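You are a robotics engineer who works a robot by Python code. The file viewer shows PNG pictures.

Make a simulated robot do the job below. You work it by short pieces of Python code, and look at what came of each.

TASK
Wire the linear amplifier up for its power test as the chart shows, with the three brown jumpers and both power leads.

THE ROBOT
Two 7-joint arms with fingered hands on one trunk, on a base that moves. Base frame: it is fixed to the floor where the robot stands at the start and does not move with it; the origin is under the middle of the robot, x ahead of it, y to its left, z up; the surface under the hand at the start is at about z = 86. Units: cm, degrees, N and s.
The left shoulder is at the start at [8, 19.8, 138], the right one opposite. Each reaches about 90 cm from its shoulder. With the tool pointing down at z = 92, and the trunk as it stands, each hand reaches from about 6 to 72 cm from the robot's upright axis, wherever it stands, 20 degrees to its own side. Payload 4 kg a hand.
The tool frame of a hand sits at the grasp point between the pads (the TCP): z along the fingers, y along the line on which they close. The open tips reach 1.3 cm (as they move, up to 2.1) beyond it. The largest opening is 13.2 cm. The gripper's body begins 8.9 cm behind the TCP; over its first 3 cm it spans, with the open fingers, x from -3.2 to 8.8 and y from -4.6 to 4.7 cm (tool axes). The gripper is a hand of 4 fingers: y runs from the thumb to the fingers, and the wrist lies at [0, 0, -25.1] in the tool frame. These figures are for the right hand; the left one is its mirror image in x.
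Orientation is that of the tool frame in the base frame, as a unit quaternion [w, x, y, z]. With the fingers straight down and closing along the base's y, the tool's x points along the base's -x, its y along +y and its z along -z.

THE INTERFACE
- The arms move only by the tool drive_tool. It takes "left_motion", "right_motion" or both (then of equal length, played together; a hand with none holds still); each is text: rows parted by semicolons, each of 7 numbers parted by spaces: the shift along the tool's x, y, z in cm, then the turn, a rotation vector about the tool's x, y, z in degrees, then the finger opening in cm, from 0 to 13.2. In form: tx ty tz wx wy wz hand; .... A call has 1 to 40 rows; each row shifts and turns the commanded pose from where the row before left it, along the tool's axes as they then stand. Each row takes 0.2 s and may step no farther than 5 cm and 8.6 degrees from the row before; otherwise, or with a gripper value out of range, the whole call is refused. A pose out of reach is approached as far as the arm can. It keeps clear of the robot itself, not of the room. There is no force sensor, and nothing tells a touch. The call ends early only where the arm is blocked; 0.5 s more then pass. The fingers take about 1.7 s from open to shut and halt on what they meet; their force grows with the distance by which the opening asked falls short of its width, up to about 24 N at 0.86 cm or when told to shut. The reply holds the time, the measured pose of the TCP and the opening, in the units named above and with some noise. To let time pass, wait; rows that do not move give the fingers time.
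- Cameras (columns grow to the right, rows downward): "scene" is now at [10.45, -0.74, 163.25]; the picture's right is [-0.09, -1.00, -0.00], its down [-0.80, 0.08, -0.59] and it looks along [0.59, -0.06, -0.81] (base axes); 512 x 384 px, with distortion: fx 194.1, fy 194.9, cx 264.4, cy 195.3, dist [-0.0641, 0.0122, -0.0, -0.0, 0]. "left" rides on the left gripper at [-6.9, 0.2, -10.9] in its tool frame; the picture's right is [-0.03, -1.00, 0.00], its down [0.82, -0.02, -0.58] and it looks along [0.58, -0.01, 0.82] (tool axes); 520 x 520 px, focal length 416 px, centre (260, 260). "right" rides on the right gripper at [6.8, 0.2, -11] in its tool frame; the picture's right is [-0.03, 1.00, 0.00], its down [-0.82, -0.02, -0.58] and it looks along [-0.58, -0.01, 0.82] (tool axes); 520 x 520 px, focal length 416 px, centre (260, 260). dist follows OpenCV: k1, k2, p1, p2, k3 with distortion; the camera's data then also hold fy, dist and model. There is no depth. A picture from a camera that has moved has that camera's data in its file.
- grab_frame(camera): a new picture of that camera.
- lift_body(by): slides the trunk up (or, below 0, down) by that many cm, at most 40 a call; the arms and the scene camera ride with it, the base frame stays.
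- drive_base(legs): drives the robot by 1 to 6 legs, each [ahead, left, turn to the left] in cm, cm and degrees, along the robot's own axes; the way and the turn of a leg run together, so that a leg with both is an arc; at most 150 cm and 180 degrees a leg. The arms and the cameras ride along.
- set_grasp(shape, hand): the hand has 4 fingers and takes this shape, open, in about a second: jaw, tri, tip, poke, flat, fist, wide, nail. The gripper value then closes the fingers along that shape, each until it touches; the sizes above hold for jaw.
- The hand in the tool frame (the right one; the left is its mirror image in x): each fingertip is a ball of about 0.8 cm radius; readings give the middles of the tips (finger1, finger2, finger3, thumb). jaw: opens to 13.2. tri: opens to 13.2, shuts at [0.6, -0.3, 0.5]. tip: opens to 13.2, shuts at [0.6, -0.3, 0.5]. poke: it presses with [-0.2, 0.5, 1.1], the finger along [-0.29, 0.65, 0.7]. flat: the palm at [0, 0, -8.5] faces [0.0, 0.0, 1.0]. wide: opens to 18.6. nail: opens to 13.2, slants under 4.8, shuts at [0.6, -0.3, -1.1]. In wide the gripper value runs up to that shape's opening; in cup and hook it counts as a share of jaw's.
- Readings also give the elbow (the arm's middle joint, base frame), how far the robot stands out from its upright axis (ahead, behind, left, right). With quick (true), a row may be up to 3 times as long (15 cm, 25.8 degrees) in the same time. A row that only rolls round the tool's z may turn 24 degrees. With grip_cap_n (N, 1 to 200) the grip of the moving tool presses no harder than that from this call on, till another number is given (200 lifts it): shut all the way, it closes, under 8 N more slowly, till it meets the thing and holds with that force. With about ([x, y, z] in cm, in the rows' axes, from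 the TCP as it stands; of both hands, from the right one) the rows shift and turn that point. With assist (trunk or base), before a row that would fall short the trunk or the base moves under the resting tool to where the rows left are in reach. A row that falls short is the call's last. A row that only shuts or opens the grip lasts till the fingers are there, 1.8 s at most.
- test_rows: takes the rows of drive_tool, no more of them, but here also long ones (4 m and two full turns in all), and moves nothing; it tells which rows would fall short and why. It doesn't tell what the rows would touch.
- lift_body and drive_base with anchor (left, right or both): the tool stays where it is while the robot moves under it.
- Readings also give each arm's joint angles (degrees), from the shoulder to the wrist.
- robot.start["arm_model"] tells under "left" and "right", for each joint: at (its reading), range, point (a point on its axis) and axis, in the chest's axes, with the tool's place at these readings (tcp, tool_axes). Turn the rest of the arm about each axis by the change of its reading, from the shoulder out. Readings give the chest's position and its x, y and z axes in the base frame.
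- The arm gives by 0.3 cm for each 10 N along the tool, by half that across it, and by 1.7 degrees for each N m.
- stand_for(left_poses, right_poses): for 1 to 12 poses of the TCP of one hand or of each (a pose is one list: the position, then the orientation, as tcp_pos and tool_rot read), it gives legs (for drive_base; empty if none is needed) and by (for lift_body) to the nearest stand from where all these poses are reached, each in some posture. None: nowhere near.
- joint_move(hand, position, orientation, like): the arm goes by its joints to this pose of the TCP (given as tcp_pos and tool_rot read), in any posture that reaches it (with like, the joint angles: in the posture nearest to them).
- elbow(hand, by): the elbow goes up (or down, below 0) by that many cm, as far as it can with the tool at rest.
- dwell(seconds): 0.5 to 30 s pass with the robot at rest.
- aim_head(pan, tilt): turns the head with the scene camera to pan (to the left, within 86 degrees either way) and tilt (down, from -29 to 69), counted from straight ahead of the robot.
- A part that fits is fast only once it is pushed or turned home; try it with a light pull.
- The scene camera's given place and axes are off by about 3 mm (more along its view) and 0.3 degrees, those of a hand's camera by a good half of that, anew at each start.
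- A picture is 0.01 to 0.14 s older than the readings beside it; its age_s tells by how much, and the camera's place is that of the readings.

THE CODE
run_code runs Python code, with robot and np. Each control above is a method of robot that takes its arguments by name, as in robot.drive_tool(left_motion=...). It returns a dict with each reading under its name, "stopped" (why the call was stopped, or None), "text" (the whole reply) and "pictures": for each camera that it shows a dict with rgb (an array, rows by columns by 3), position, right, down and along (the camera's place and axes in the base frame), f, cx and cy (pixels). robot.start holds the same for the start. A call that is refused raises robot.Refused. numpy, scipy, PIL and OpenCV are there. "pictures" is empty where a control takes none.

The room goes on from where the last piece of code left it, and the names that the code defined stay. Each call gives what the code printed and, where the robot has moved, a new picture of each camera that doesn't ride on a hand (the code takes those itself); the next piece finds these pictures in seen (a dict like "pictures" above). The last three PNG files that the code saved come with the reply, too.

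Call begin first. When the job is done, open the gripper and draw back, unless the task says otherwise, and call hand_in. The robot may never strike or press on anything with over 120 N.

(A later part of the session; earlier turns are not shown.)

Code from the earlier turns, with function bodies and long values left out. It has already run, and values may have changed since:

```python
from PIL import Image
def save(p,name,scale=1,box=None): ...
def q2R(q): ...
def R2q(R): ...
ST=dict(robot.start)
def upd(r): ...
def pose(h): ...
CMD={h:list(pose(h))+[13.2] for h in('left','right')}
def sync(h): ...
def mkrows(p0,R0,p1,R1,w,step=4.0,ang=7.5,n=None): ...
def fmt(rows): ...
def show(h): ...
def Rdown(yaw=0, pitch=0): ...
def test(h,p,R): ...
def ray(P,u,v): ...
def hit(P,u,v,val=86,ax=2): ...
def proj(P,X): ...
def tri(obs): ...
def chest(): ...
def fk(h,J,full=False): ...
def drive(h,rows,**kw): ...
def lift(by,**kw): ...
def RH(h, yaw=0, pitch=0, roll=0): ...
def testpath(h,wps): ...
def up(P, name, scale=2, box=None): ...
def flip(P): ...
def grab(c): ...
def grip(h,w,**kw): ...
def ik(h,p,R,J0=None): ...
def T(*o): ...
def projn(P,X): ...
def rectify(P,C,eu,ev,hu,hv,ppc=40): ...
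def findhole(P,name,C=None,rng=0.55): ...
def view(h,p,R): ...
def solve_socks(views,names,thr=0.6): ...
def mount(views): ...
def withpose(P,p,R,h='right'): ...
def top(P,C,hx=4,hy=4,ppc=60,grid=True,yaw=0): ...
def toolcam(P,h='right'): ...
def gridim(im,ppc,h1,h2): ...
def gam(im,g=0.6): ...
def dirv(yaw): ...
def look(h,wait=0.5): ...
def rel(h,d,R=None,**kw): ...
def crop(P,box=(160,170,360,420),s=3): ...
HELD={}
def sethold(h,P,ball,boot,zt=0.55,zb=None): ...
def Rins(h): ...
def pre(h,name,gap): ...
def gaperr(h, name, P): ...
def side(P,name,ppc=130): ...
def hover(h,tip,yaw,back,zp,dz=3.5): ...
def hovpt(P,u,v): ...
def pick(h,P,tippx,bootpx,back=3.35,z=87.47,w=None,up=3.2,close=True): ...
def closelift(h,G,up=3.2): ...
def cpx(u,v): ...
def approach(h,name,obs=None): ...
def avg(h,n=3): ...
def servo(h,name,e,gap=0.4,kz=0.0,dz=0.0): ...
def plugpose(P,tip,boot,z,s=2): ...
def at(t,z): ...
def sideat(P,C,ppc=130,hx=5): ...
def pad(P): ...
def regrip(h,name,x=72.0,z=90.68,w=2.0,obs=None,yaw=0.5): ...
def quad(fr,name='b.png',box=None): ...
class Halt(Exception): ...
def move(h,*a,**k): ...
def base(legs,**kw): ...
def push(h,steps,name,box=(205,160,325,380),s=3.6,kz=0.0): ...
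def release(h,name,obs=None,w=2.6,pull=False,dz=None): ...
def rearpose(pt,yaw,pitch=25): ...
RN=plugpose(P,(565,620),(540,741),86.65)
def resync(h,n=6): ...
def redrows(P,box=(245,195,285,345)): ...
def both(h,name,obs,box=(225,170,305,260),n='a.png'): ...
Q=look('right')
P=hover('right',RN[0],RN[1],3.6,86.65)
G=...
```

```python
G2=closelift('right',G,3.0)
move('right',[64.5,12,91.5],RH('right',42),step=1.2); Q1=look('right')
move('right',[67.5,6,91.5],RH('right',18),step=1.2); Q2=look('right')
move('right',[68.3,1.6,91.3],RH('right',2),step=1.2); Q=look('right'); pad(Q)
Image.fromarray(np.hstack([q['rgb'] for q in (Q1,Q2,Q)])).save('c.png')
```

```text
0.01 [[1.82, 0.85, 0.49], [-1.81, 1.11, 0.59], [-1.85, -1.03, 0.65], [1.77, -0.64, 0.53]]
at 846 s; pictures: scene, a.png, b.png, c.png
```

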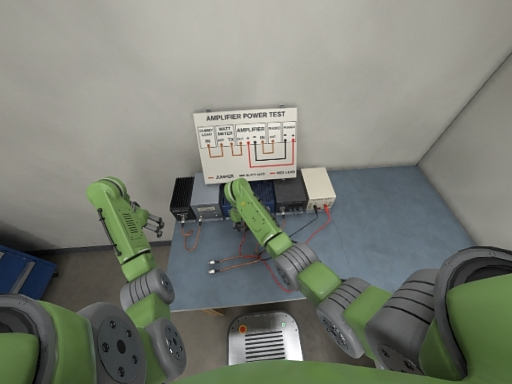

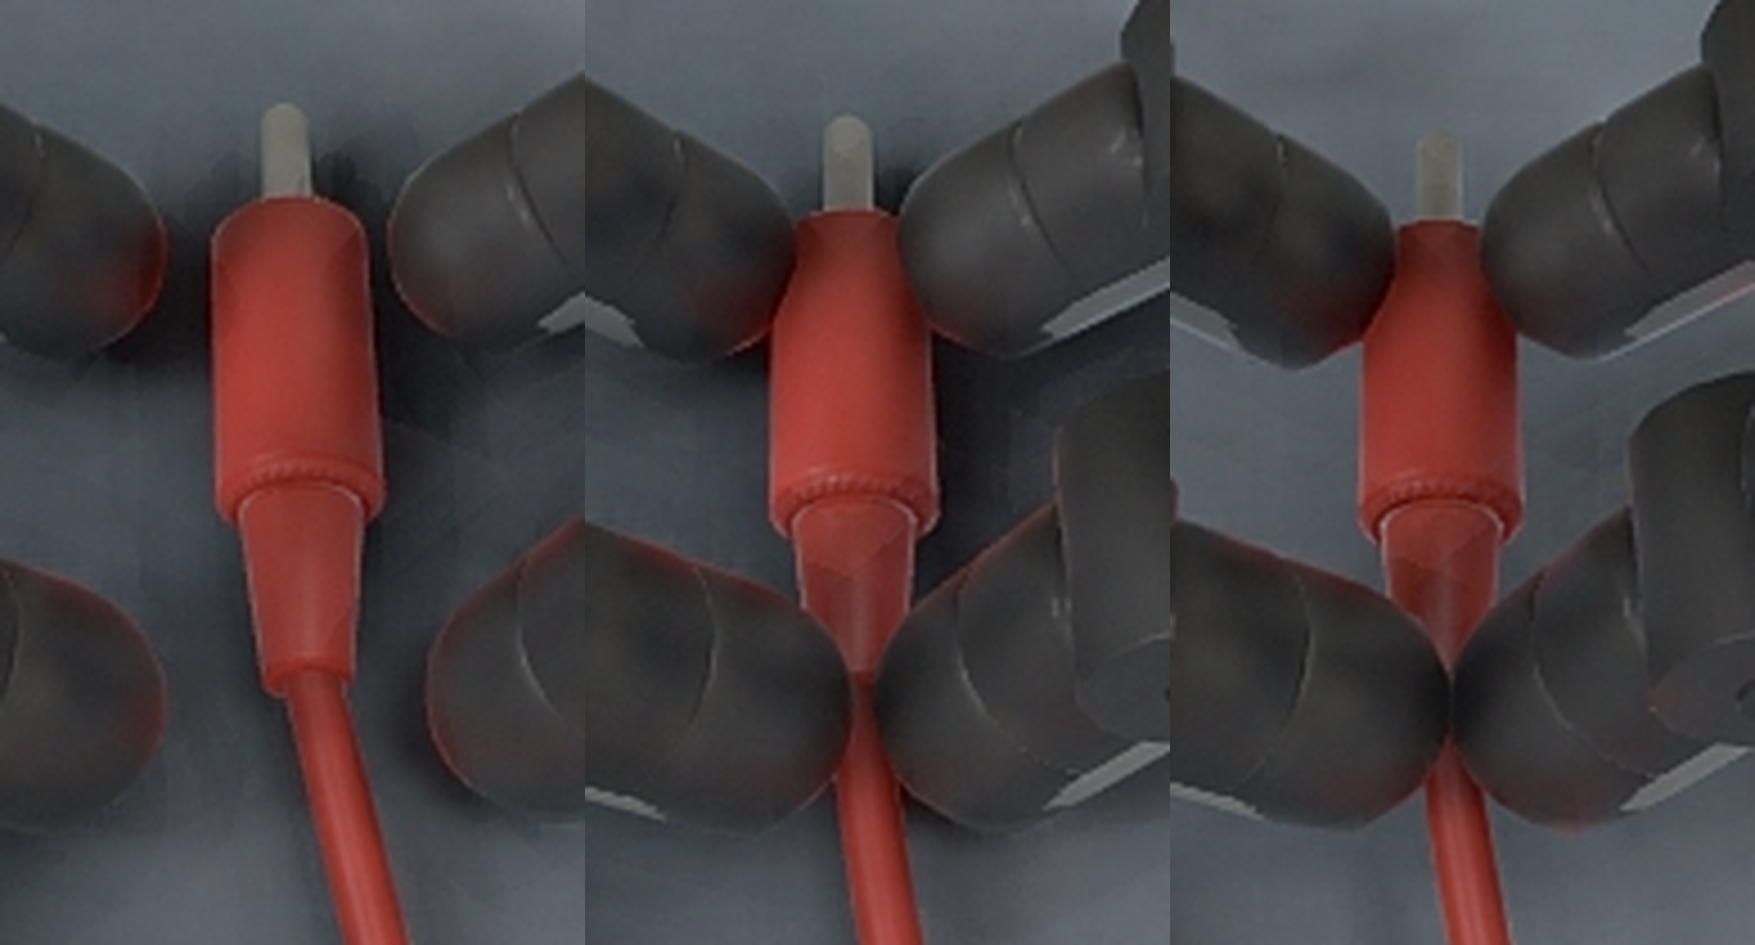

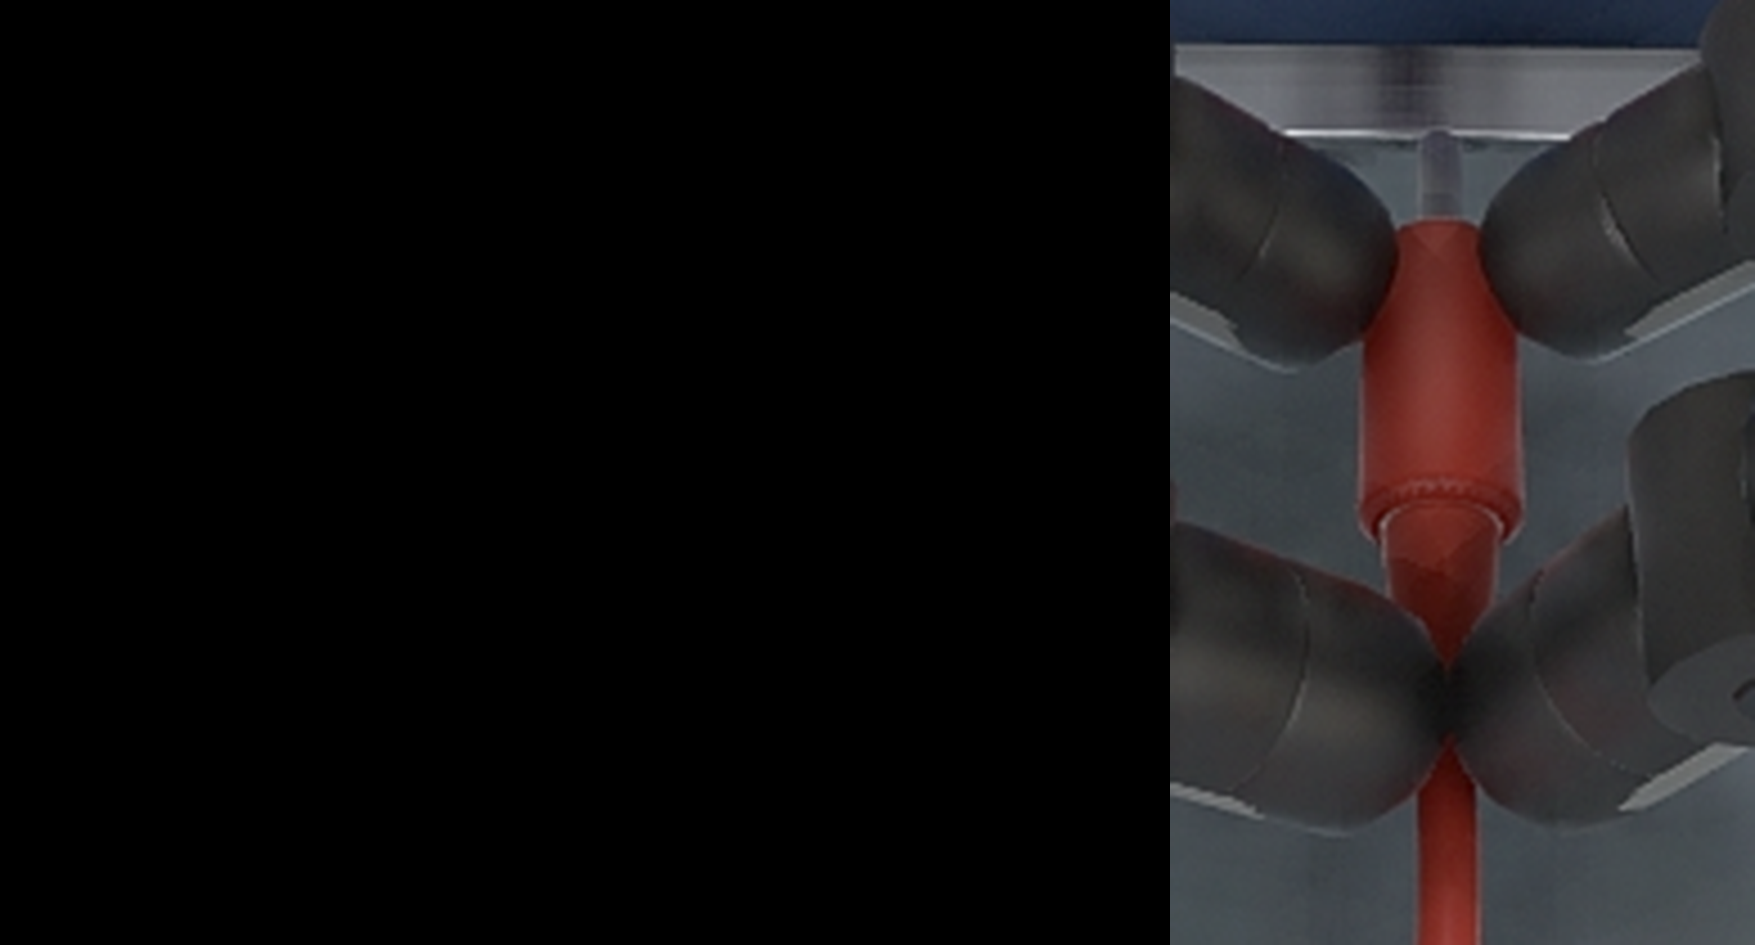

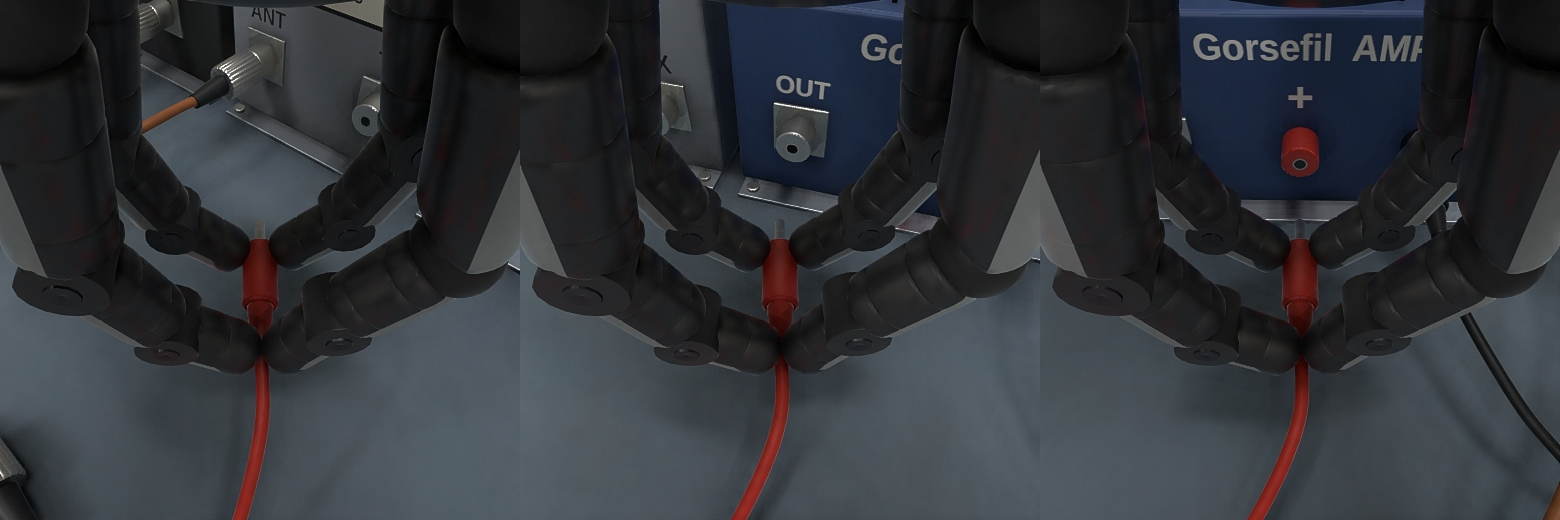

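```python
sethold('right',Q,cpx(1440,152),cpx(1445,698),1.0,0.74)
move('left',[65,26,102],RH('left',-55,12),w=6.5,step=3)
move('left',[67,16,97.5],RH('left',-80,20),step=2)
e=approach('right','A+')
S=avg('left'); Image.fromarray(side(S,'A+')).save('b.png')
```

```text
tip [-3.55 -0.1   1.01] dir [-1.   -0.02  0.05] len 5.200859143551816
hole-tip [ 1.99  0.21 -0.02] score 0.83 px [254.32 184.82] | cmd [69.3   1.57 91.04] read [69.54  1.25 91.08]
hole-tip [ 0.91 -0.07 -0.02] score 0.81 px [261.63 203.43] | cmd [70.5   1.79 91.04] read [70.69  1.58 91.12]
at 854 s; pictures: scene, a.png, b.png
```

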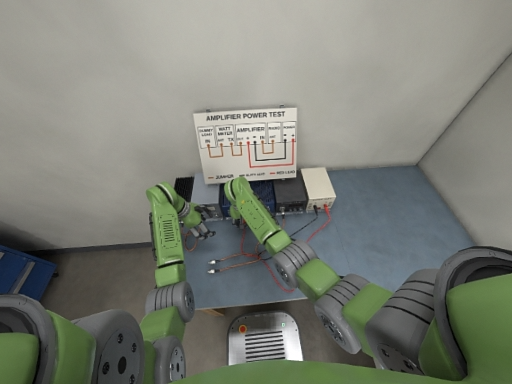

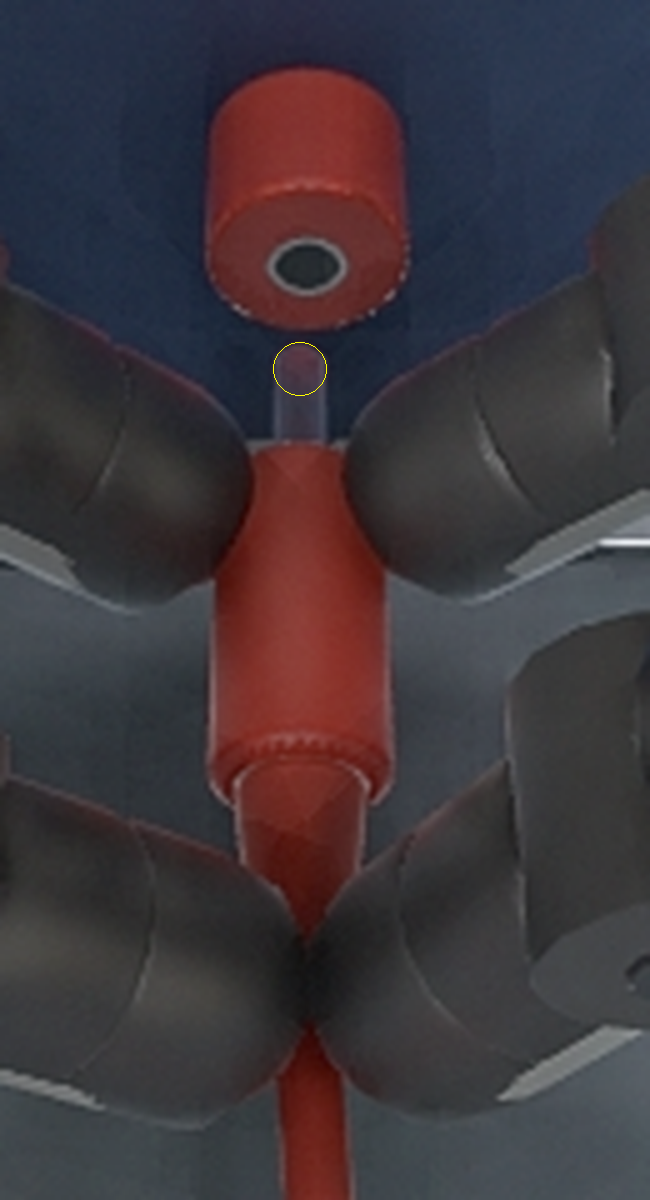

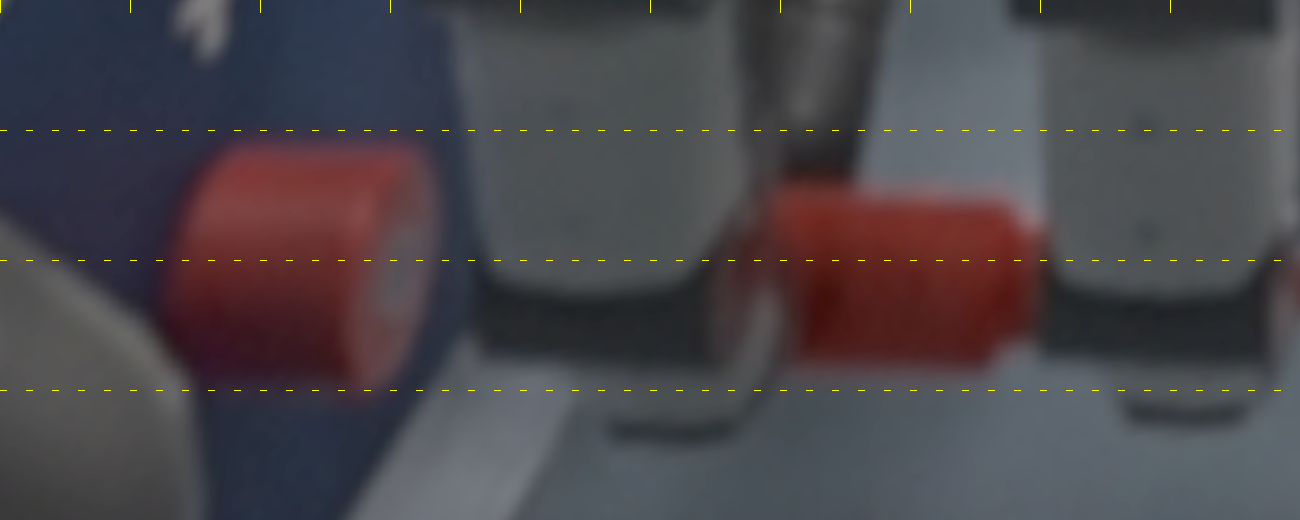

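```python
def rotabout(h,R):
    p,R0,_=CMD[h]; t=HELD[h]['tip']; return p+R0@t-R@t
sethold('right',Q,cpx(1440,152),cpx(1445,698),0.92,0.87)
R=Rins('right'); p=rotabout('right',R)
move('right',p+[0.45,-0.06,-0.05],R,step=0.3,ang=1.5); P=both('right','A+','left')
```

```text
tip [-3.49 -0.1   0.92] dir [-1.   -0.02  0.01] len 5.069528089090685
hole-tip [ 0.6  -0.01  0.05] score 0.80 px [260.12 207.03] | cmd [70.98  1.73 91.14] read [71.14  1.64 91.21]
at 857 s; pictures: scene, a.png
```

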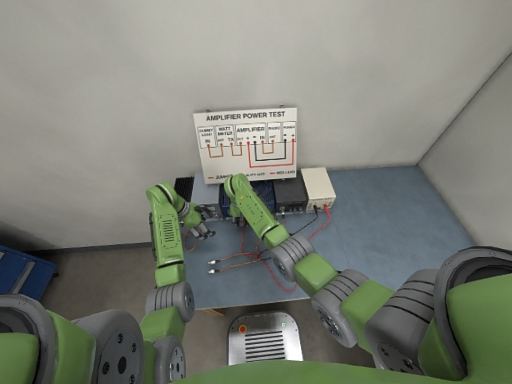

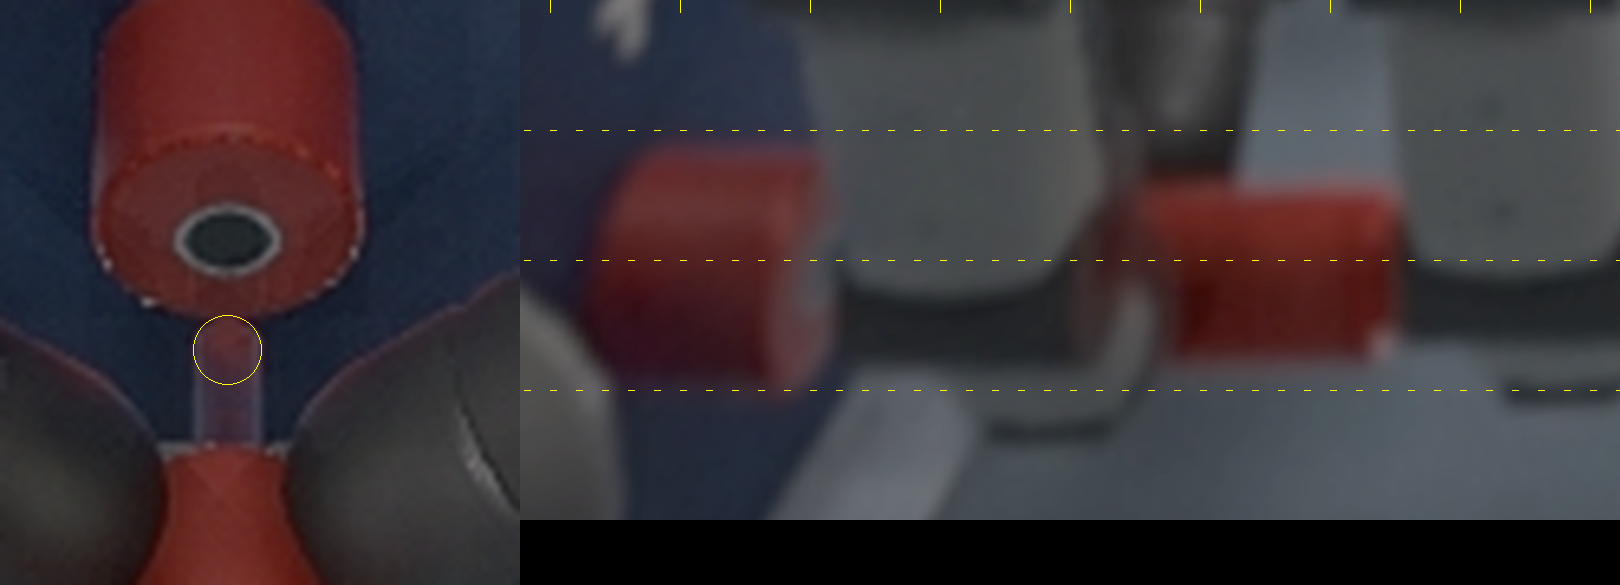

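```python
rel('right',[0.45,0,0.04],step=0.15); P=both('right','A+','left',n='b.png')
if abs(findhole(P,'A+')[0][0]-HELD['right']['px'][0])<2.2:
    rel('right',[0.3,0,0],step=0.13); P=both('right','A+','left',n='c.png')
```

```text
hole-tip [ 0.12 -0.01  0.1 ] score 0.74 px [260.3  215.62] | cmd [71.43  1.73 91.18] read [71.49  1.63 91.3 ]
hole-tip [-0.2   0.    0.19] score 0.58 px [259.95 220.39] | cmd [71.73  1.73 91.18] read [71.85  1.66 91.18]
at 863 s; pictures: scene, b.png, c.png
```

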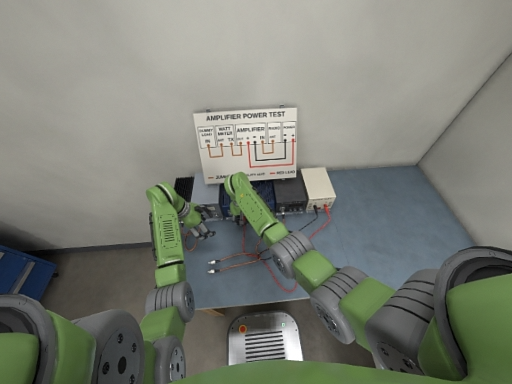

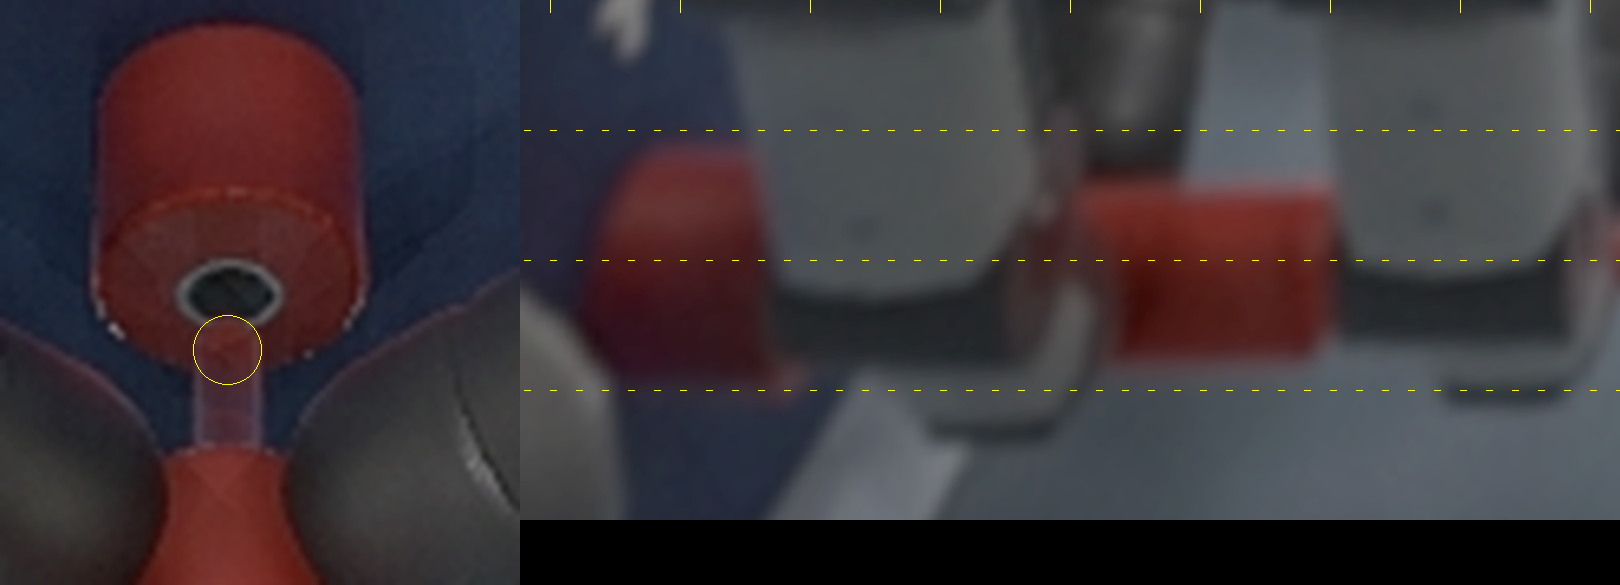

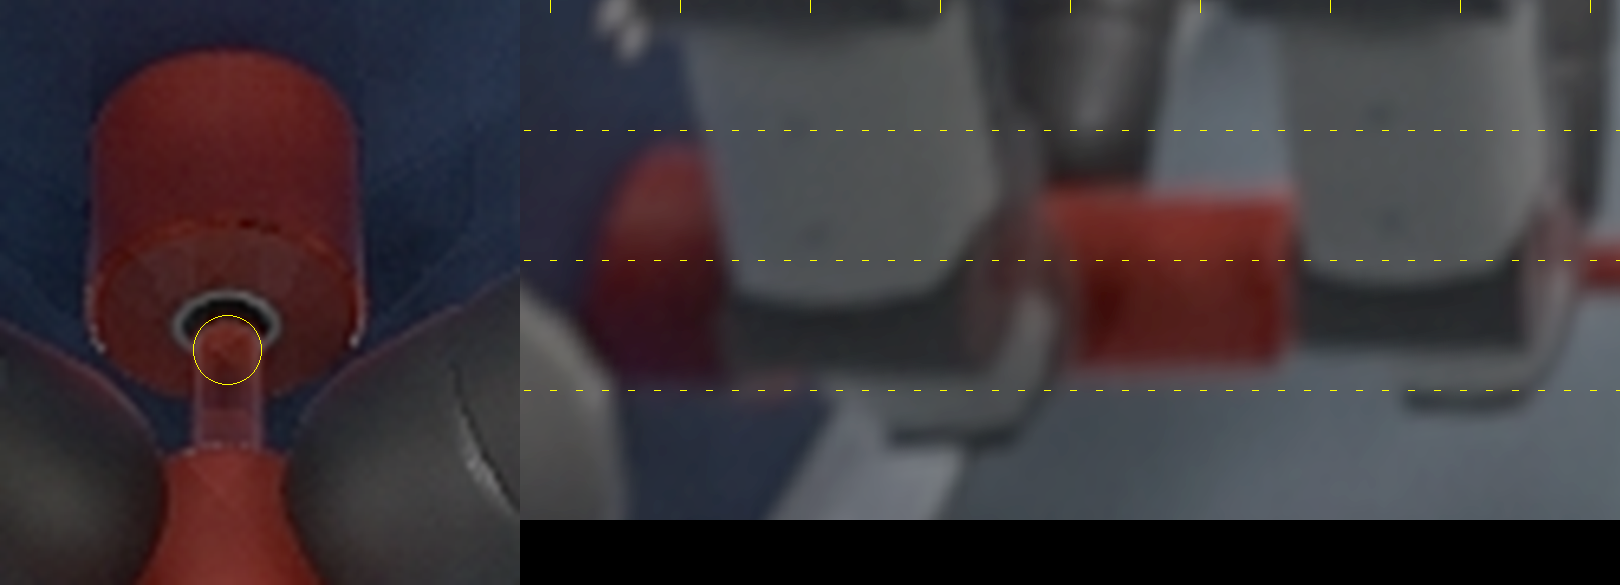

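```python
rel('right',[0.0,0,0.1],step=0.1); rel('right',[0.22,0,0.02],step=0.11); P=both('right','A+','left',n='b.png')
rel('right',[0.22,0,0.0],step=0.11); P=both('right','A+','left',n='c.png')
```

```text
hole-tip [-0.31  0.04 -0.1 ] score 0.55 px [259.04 227.77] | cmd [71.95  1.73 91.3 ] read [72.06  1.37 91.17]
hole-tip [-0.51 -0.01 -0.03] score 0.46 px [260.46 230.67] | cmd [72.17  1.73 91.3 ] read [72.11  1.57 91.26]
at 869 s; pictures: scene, b.png, c.png
```

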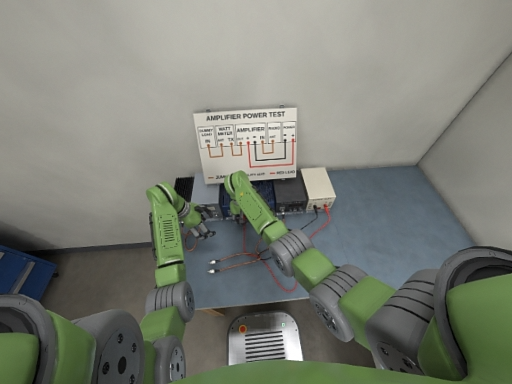

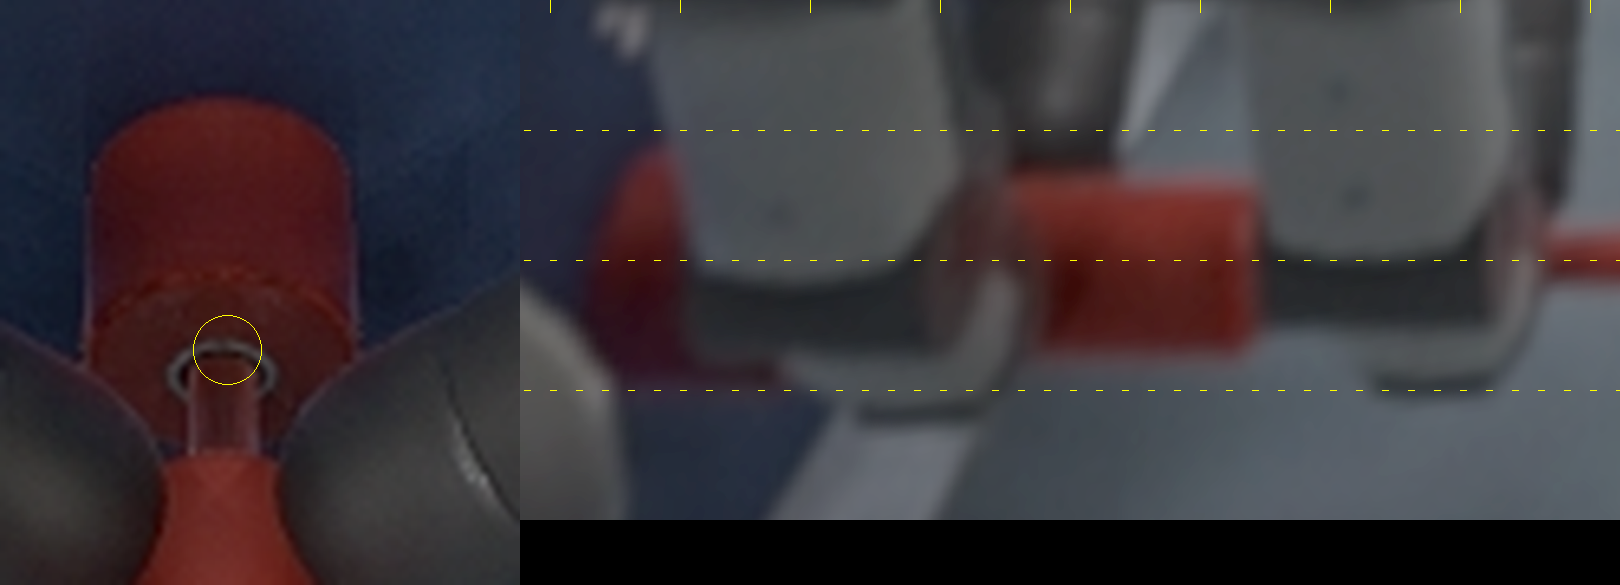

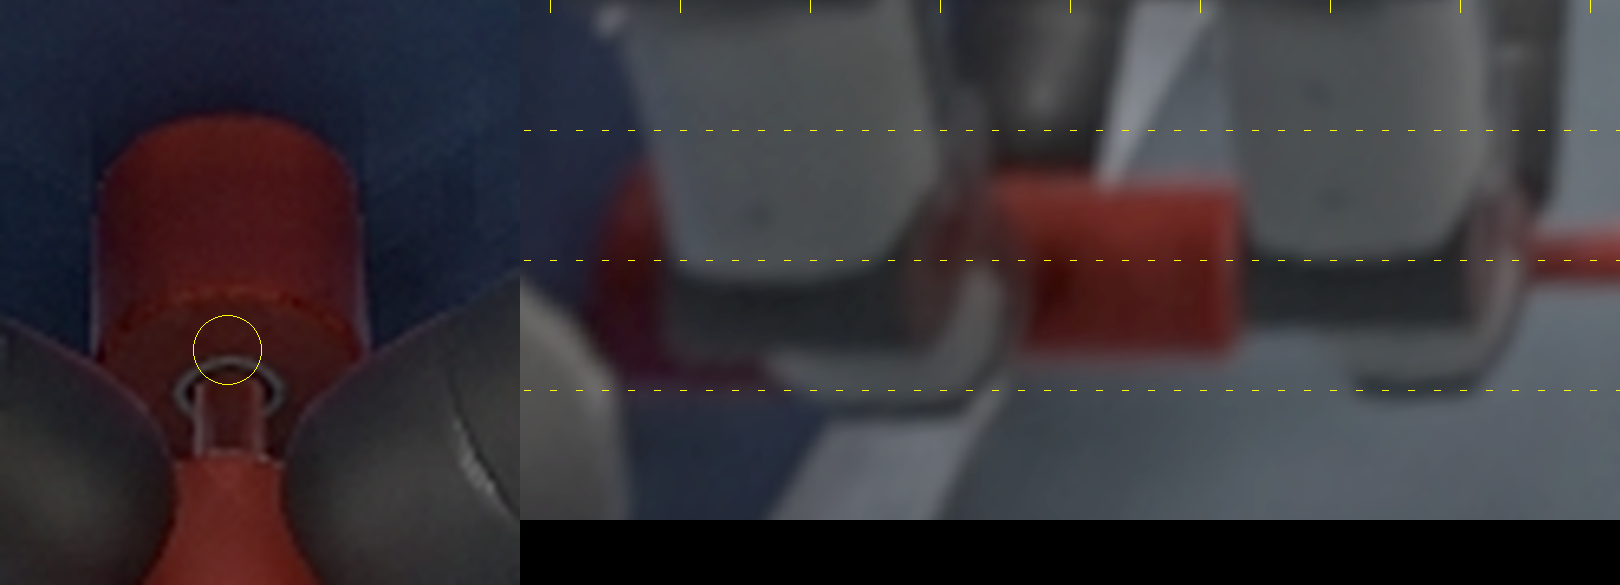

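```python
rel('right',[0.3,0,0.0],step=0.12); P=both('right','A+','left',n='b.png')
rel('right',[0.25,0,0.0],step=0.12); P=both('right','A+','left',n='c.png'); print(ST['right_fingertips'])
```

```text
hole-tip [-0.56 -0.03 -0.24] score 0.48 px [260.78 235.42] | cmd [72.47  1.73 91.3 ] read [72.41  1.55 91.33]
hole-tip [-0.83 -0.   -0.09] score 0.44 px [260.27 238.37] | cmd [72.72  1.73 91.3 ] read [72.49  1.62 91.35]
[[1.82, 0.85, 0.57], [-1.81, 1.11, 0.59], [-1.85, -1.03, 0.65], [1.97, -0.61, 0.57]]
at 875 s; pictures: scene, b.png, c.png
```

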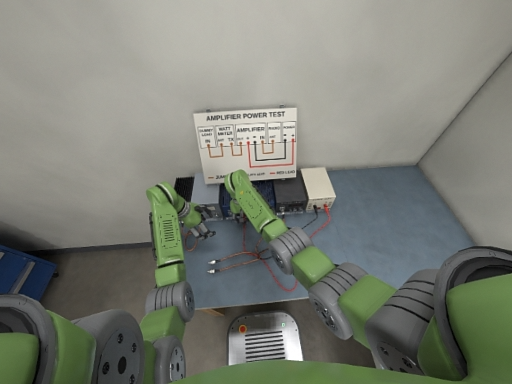

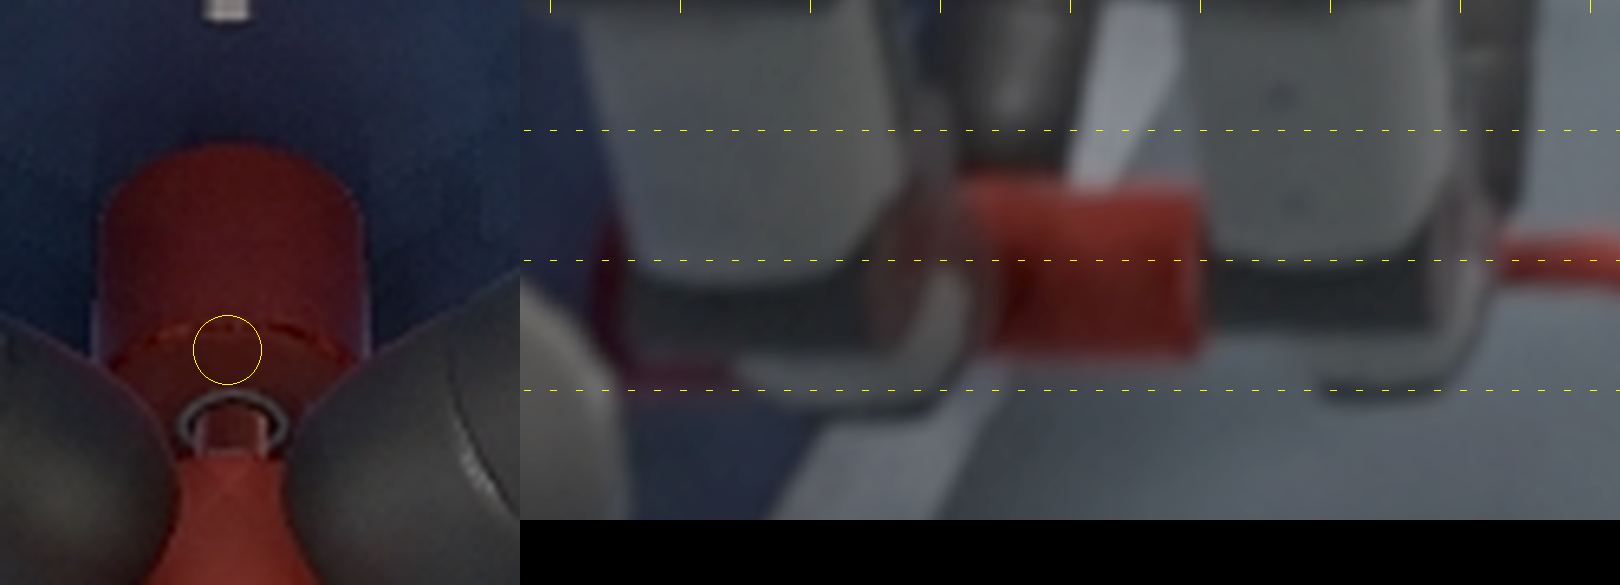

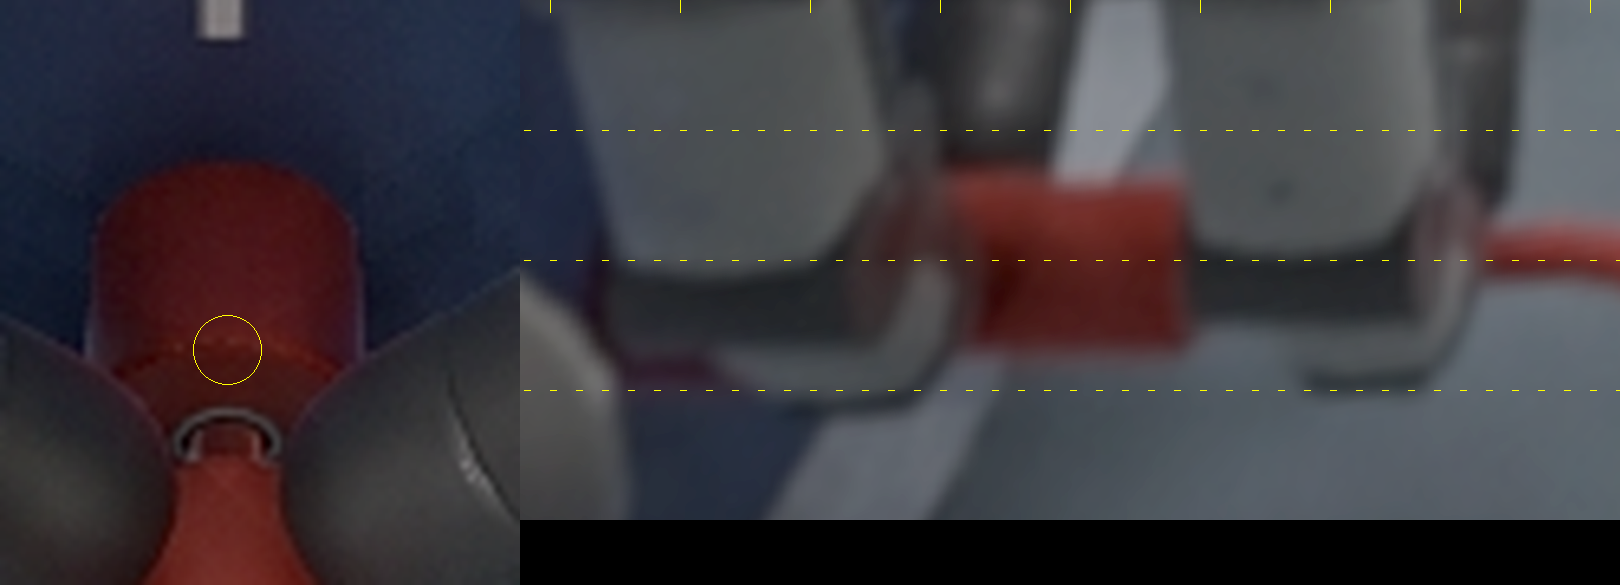

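```python
p=CMD['right'][0].copy(); p[0]=72.45; move('right',p,step=0.15,tol=2)
grip('right',2.0); move('right',[71.9,1.7,90.68],RH('right',0.5),step=0.4); Q=look('right'); print(Q['tcp'][0])
Image.fromarray(crop(Q,(205,150,325,400),4.5)).save('a.png'); Image.fromarray(side(avg('left'),'A+')).save('b.png')
```

```text
[71.98  1.61 90.76]
at 879 s; pictures: scene, a.png, b.png
```

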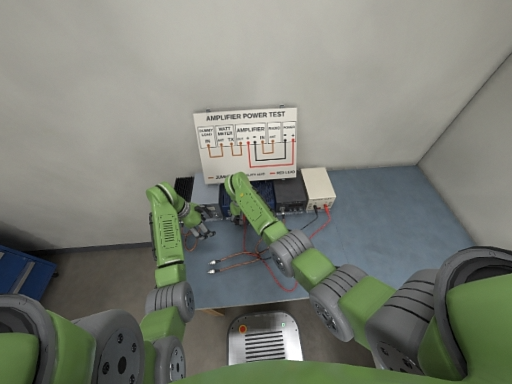

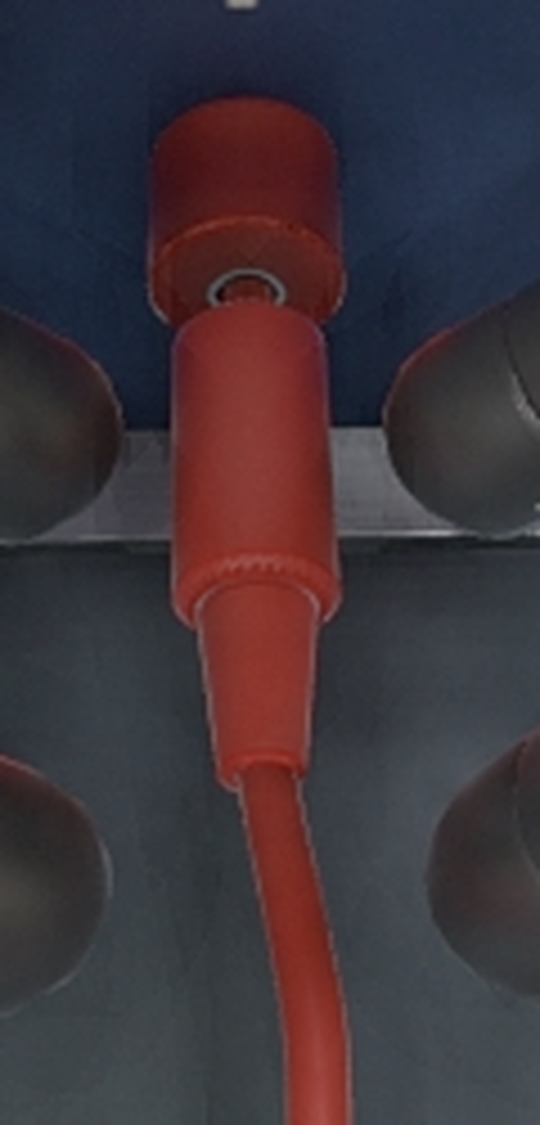

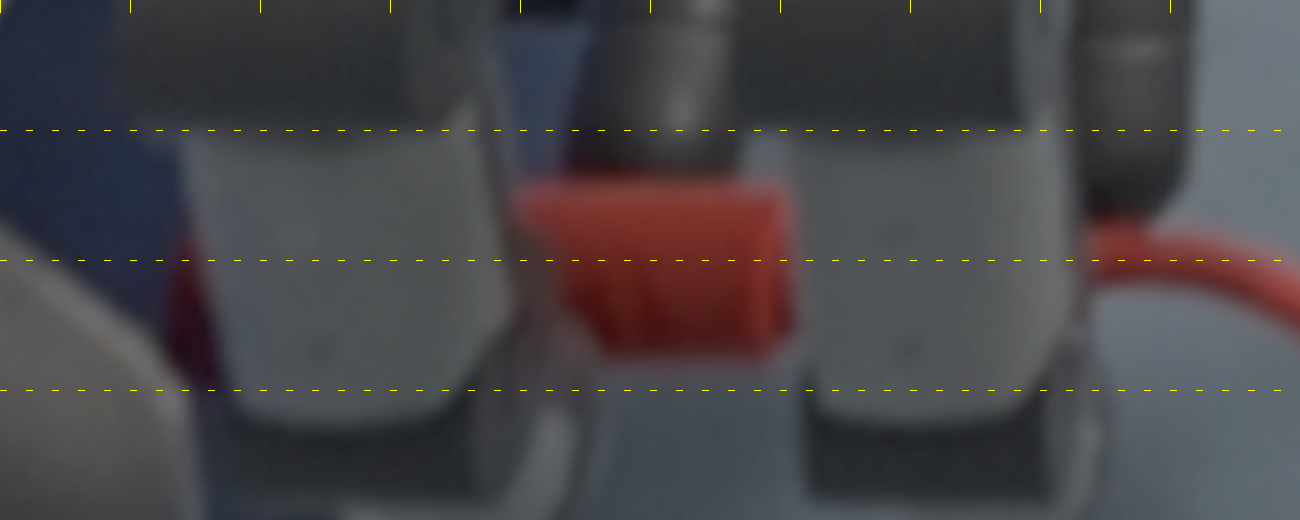

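```python
rel('right',[0.15,0,0.0],step=0.2)
grip('right',0,grip_cap_n=7); grip('right',0,grip_cap_n=200); print(ST['right_fingertips'])
PP=push('right',[0.35,0.35,0.3],'A+',kz=0.15)
Image.fromarray(side(avg('left'),'A+')).save('b.png')
```

```text
[[1.76, 0.61, 0.49], [-1.83, 1.23, 0.5], [-1.77, -0.85, 0.52], [1.9, -0.26, 0.56]]
[72.4   1.7  90.73] [72.03  1.51 90.61] lag 0.37
[72.75  1.7  90.78] [72.45  1.52 90.82] lag 0.30
[73.05  1.7  90.83] [72.53  1.57 90.72] lag 0.52
at 887 s; pictures: scene, a.png, b.png
```

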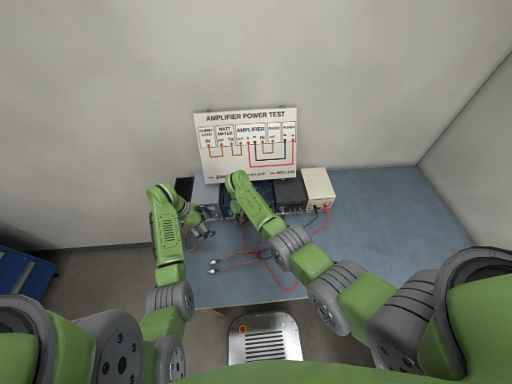

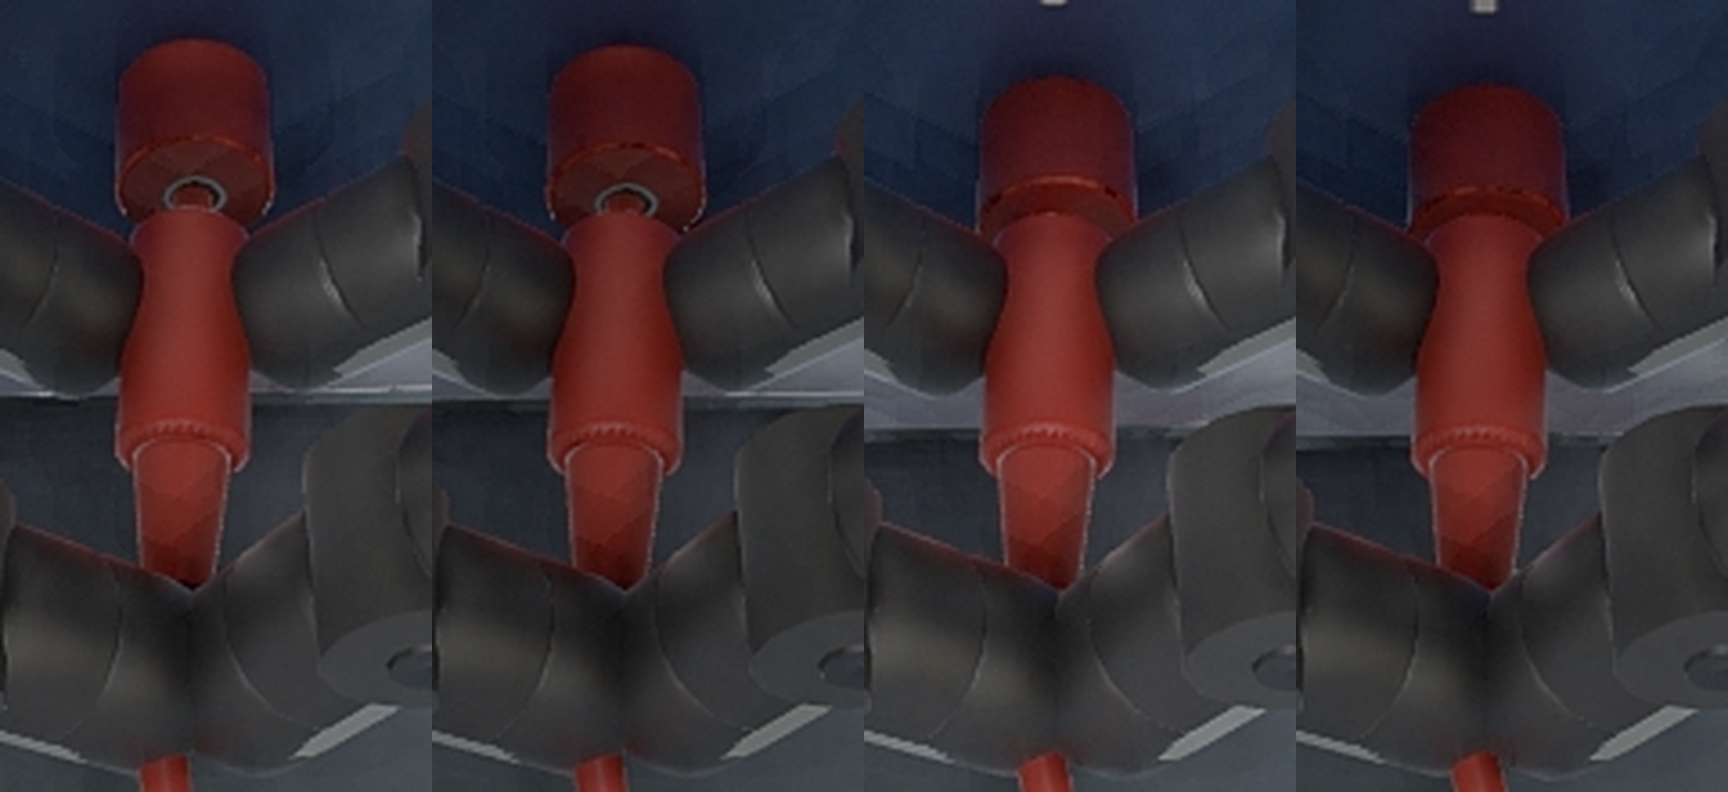

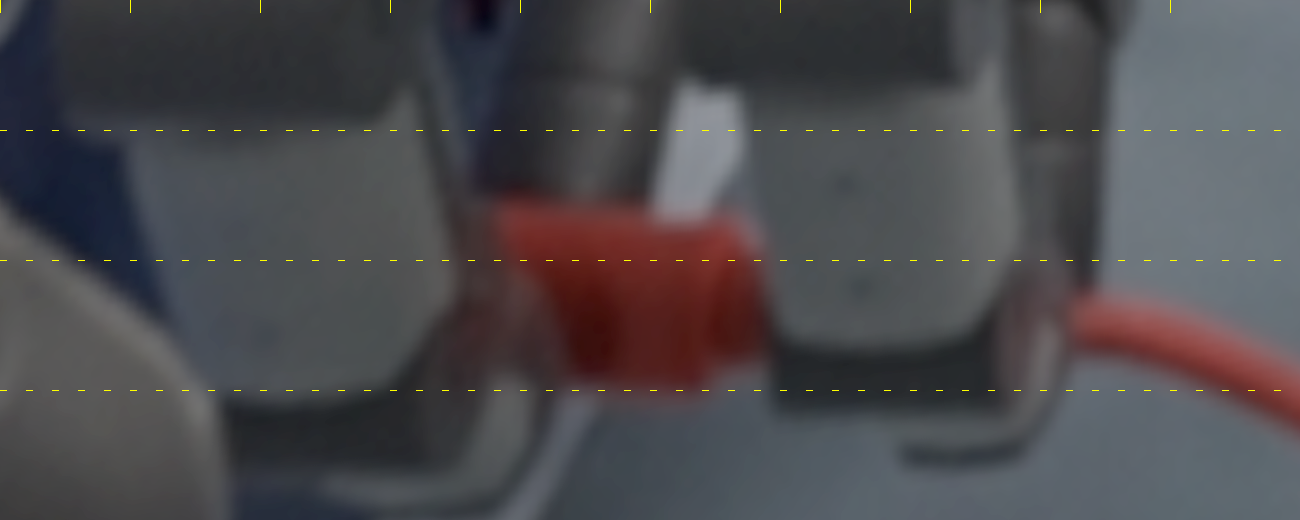

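```python
rel('right',[0,-0.08,0.22],step=0.1,tol=2)
PP=push('right',[0.2,0.15],'A+',kz=0.1)
r=release('right','A+',None,w=2.0,pull=False,dz=-0.2)
rel('right',[-2,0,2],step=1); S=avg('left')
Image.fromarray(np.vstack([side(S,'A+'),side(S,'A-')])).save('b.png')
move('right',[70,-1,97],RH('right',0),w=9,step=1.5); P=look('right'); Image.fromarray(crop(P,(160,190,370,390),5)).save('c.png')
```

```text
[73.25  1.62 91.07] [72.76  1.47 90.74] lag 0.49
[73.4   1.62 91.08] [72.78  1.49 90.71] lag 0.62
at 899 s; pictures: scene, a.png, b.png, c.png
```

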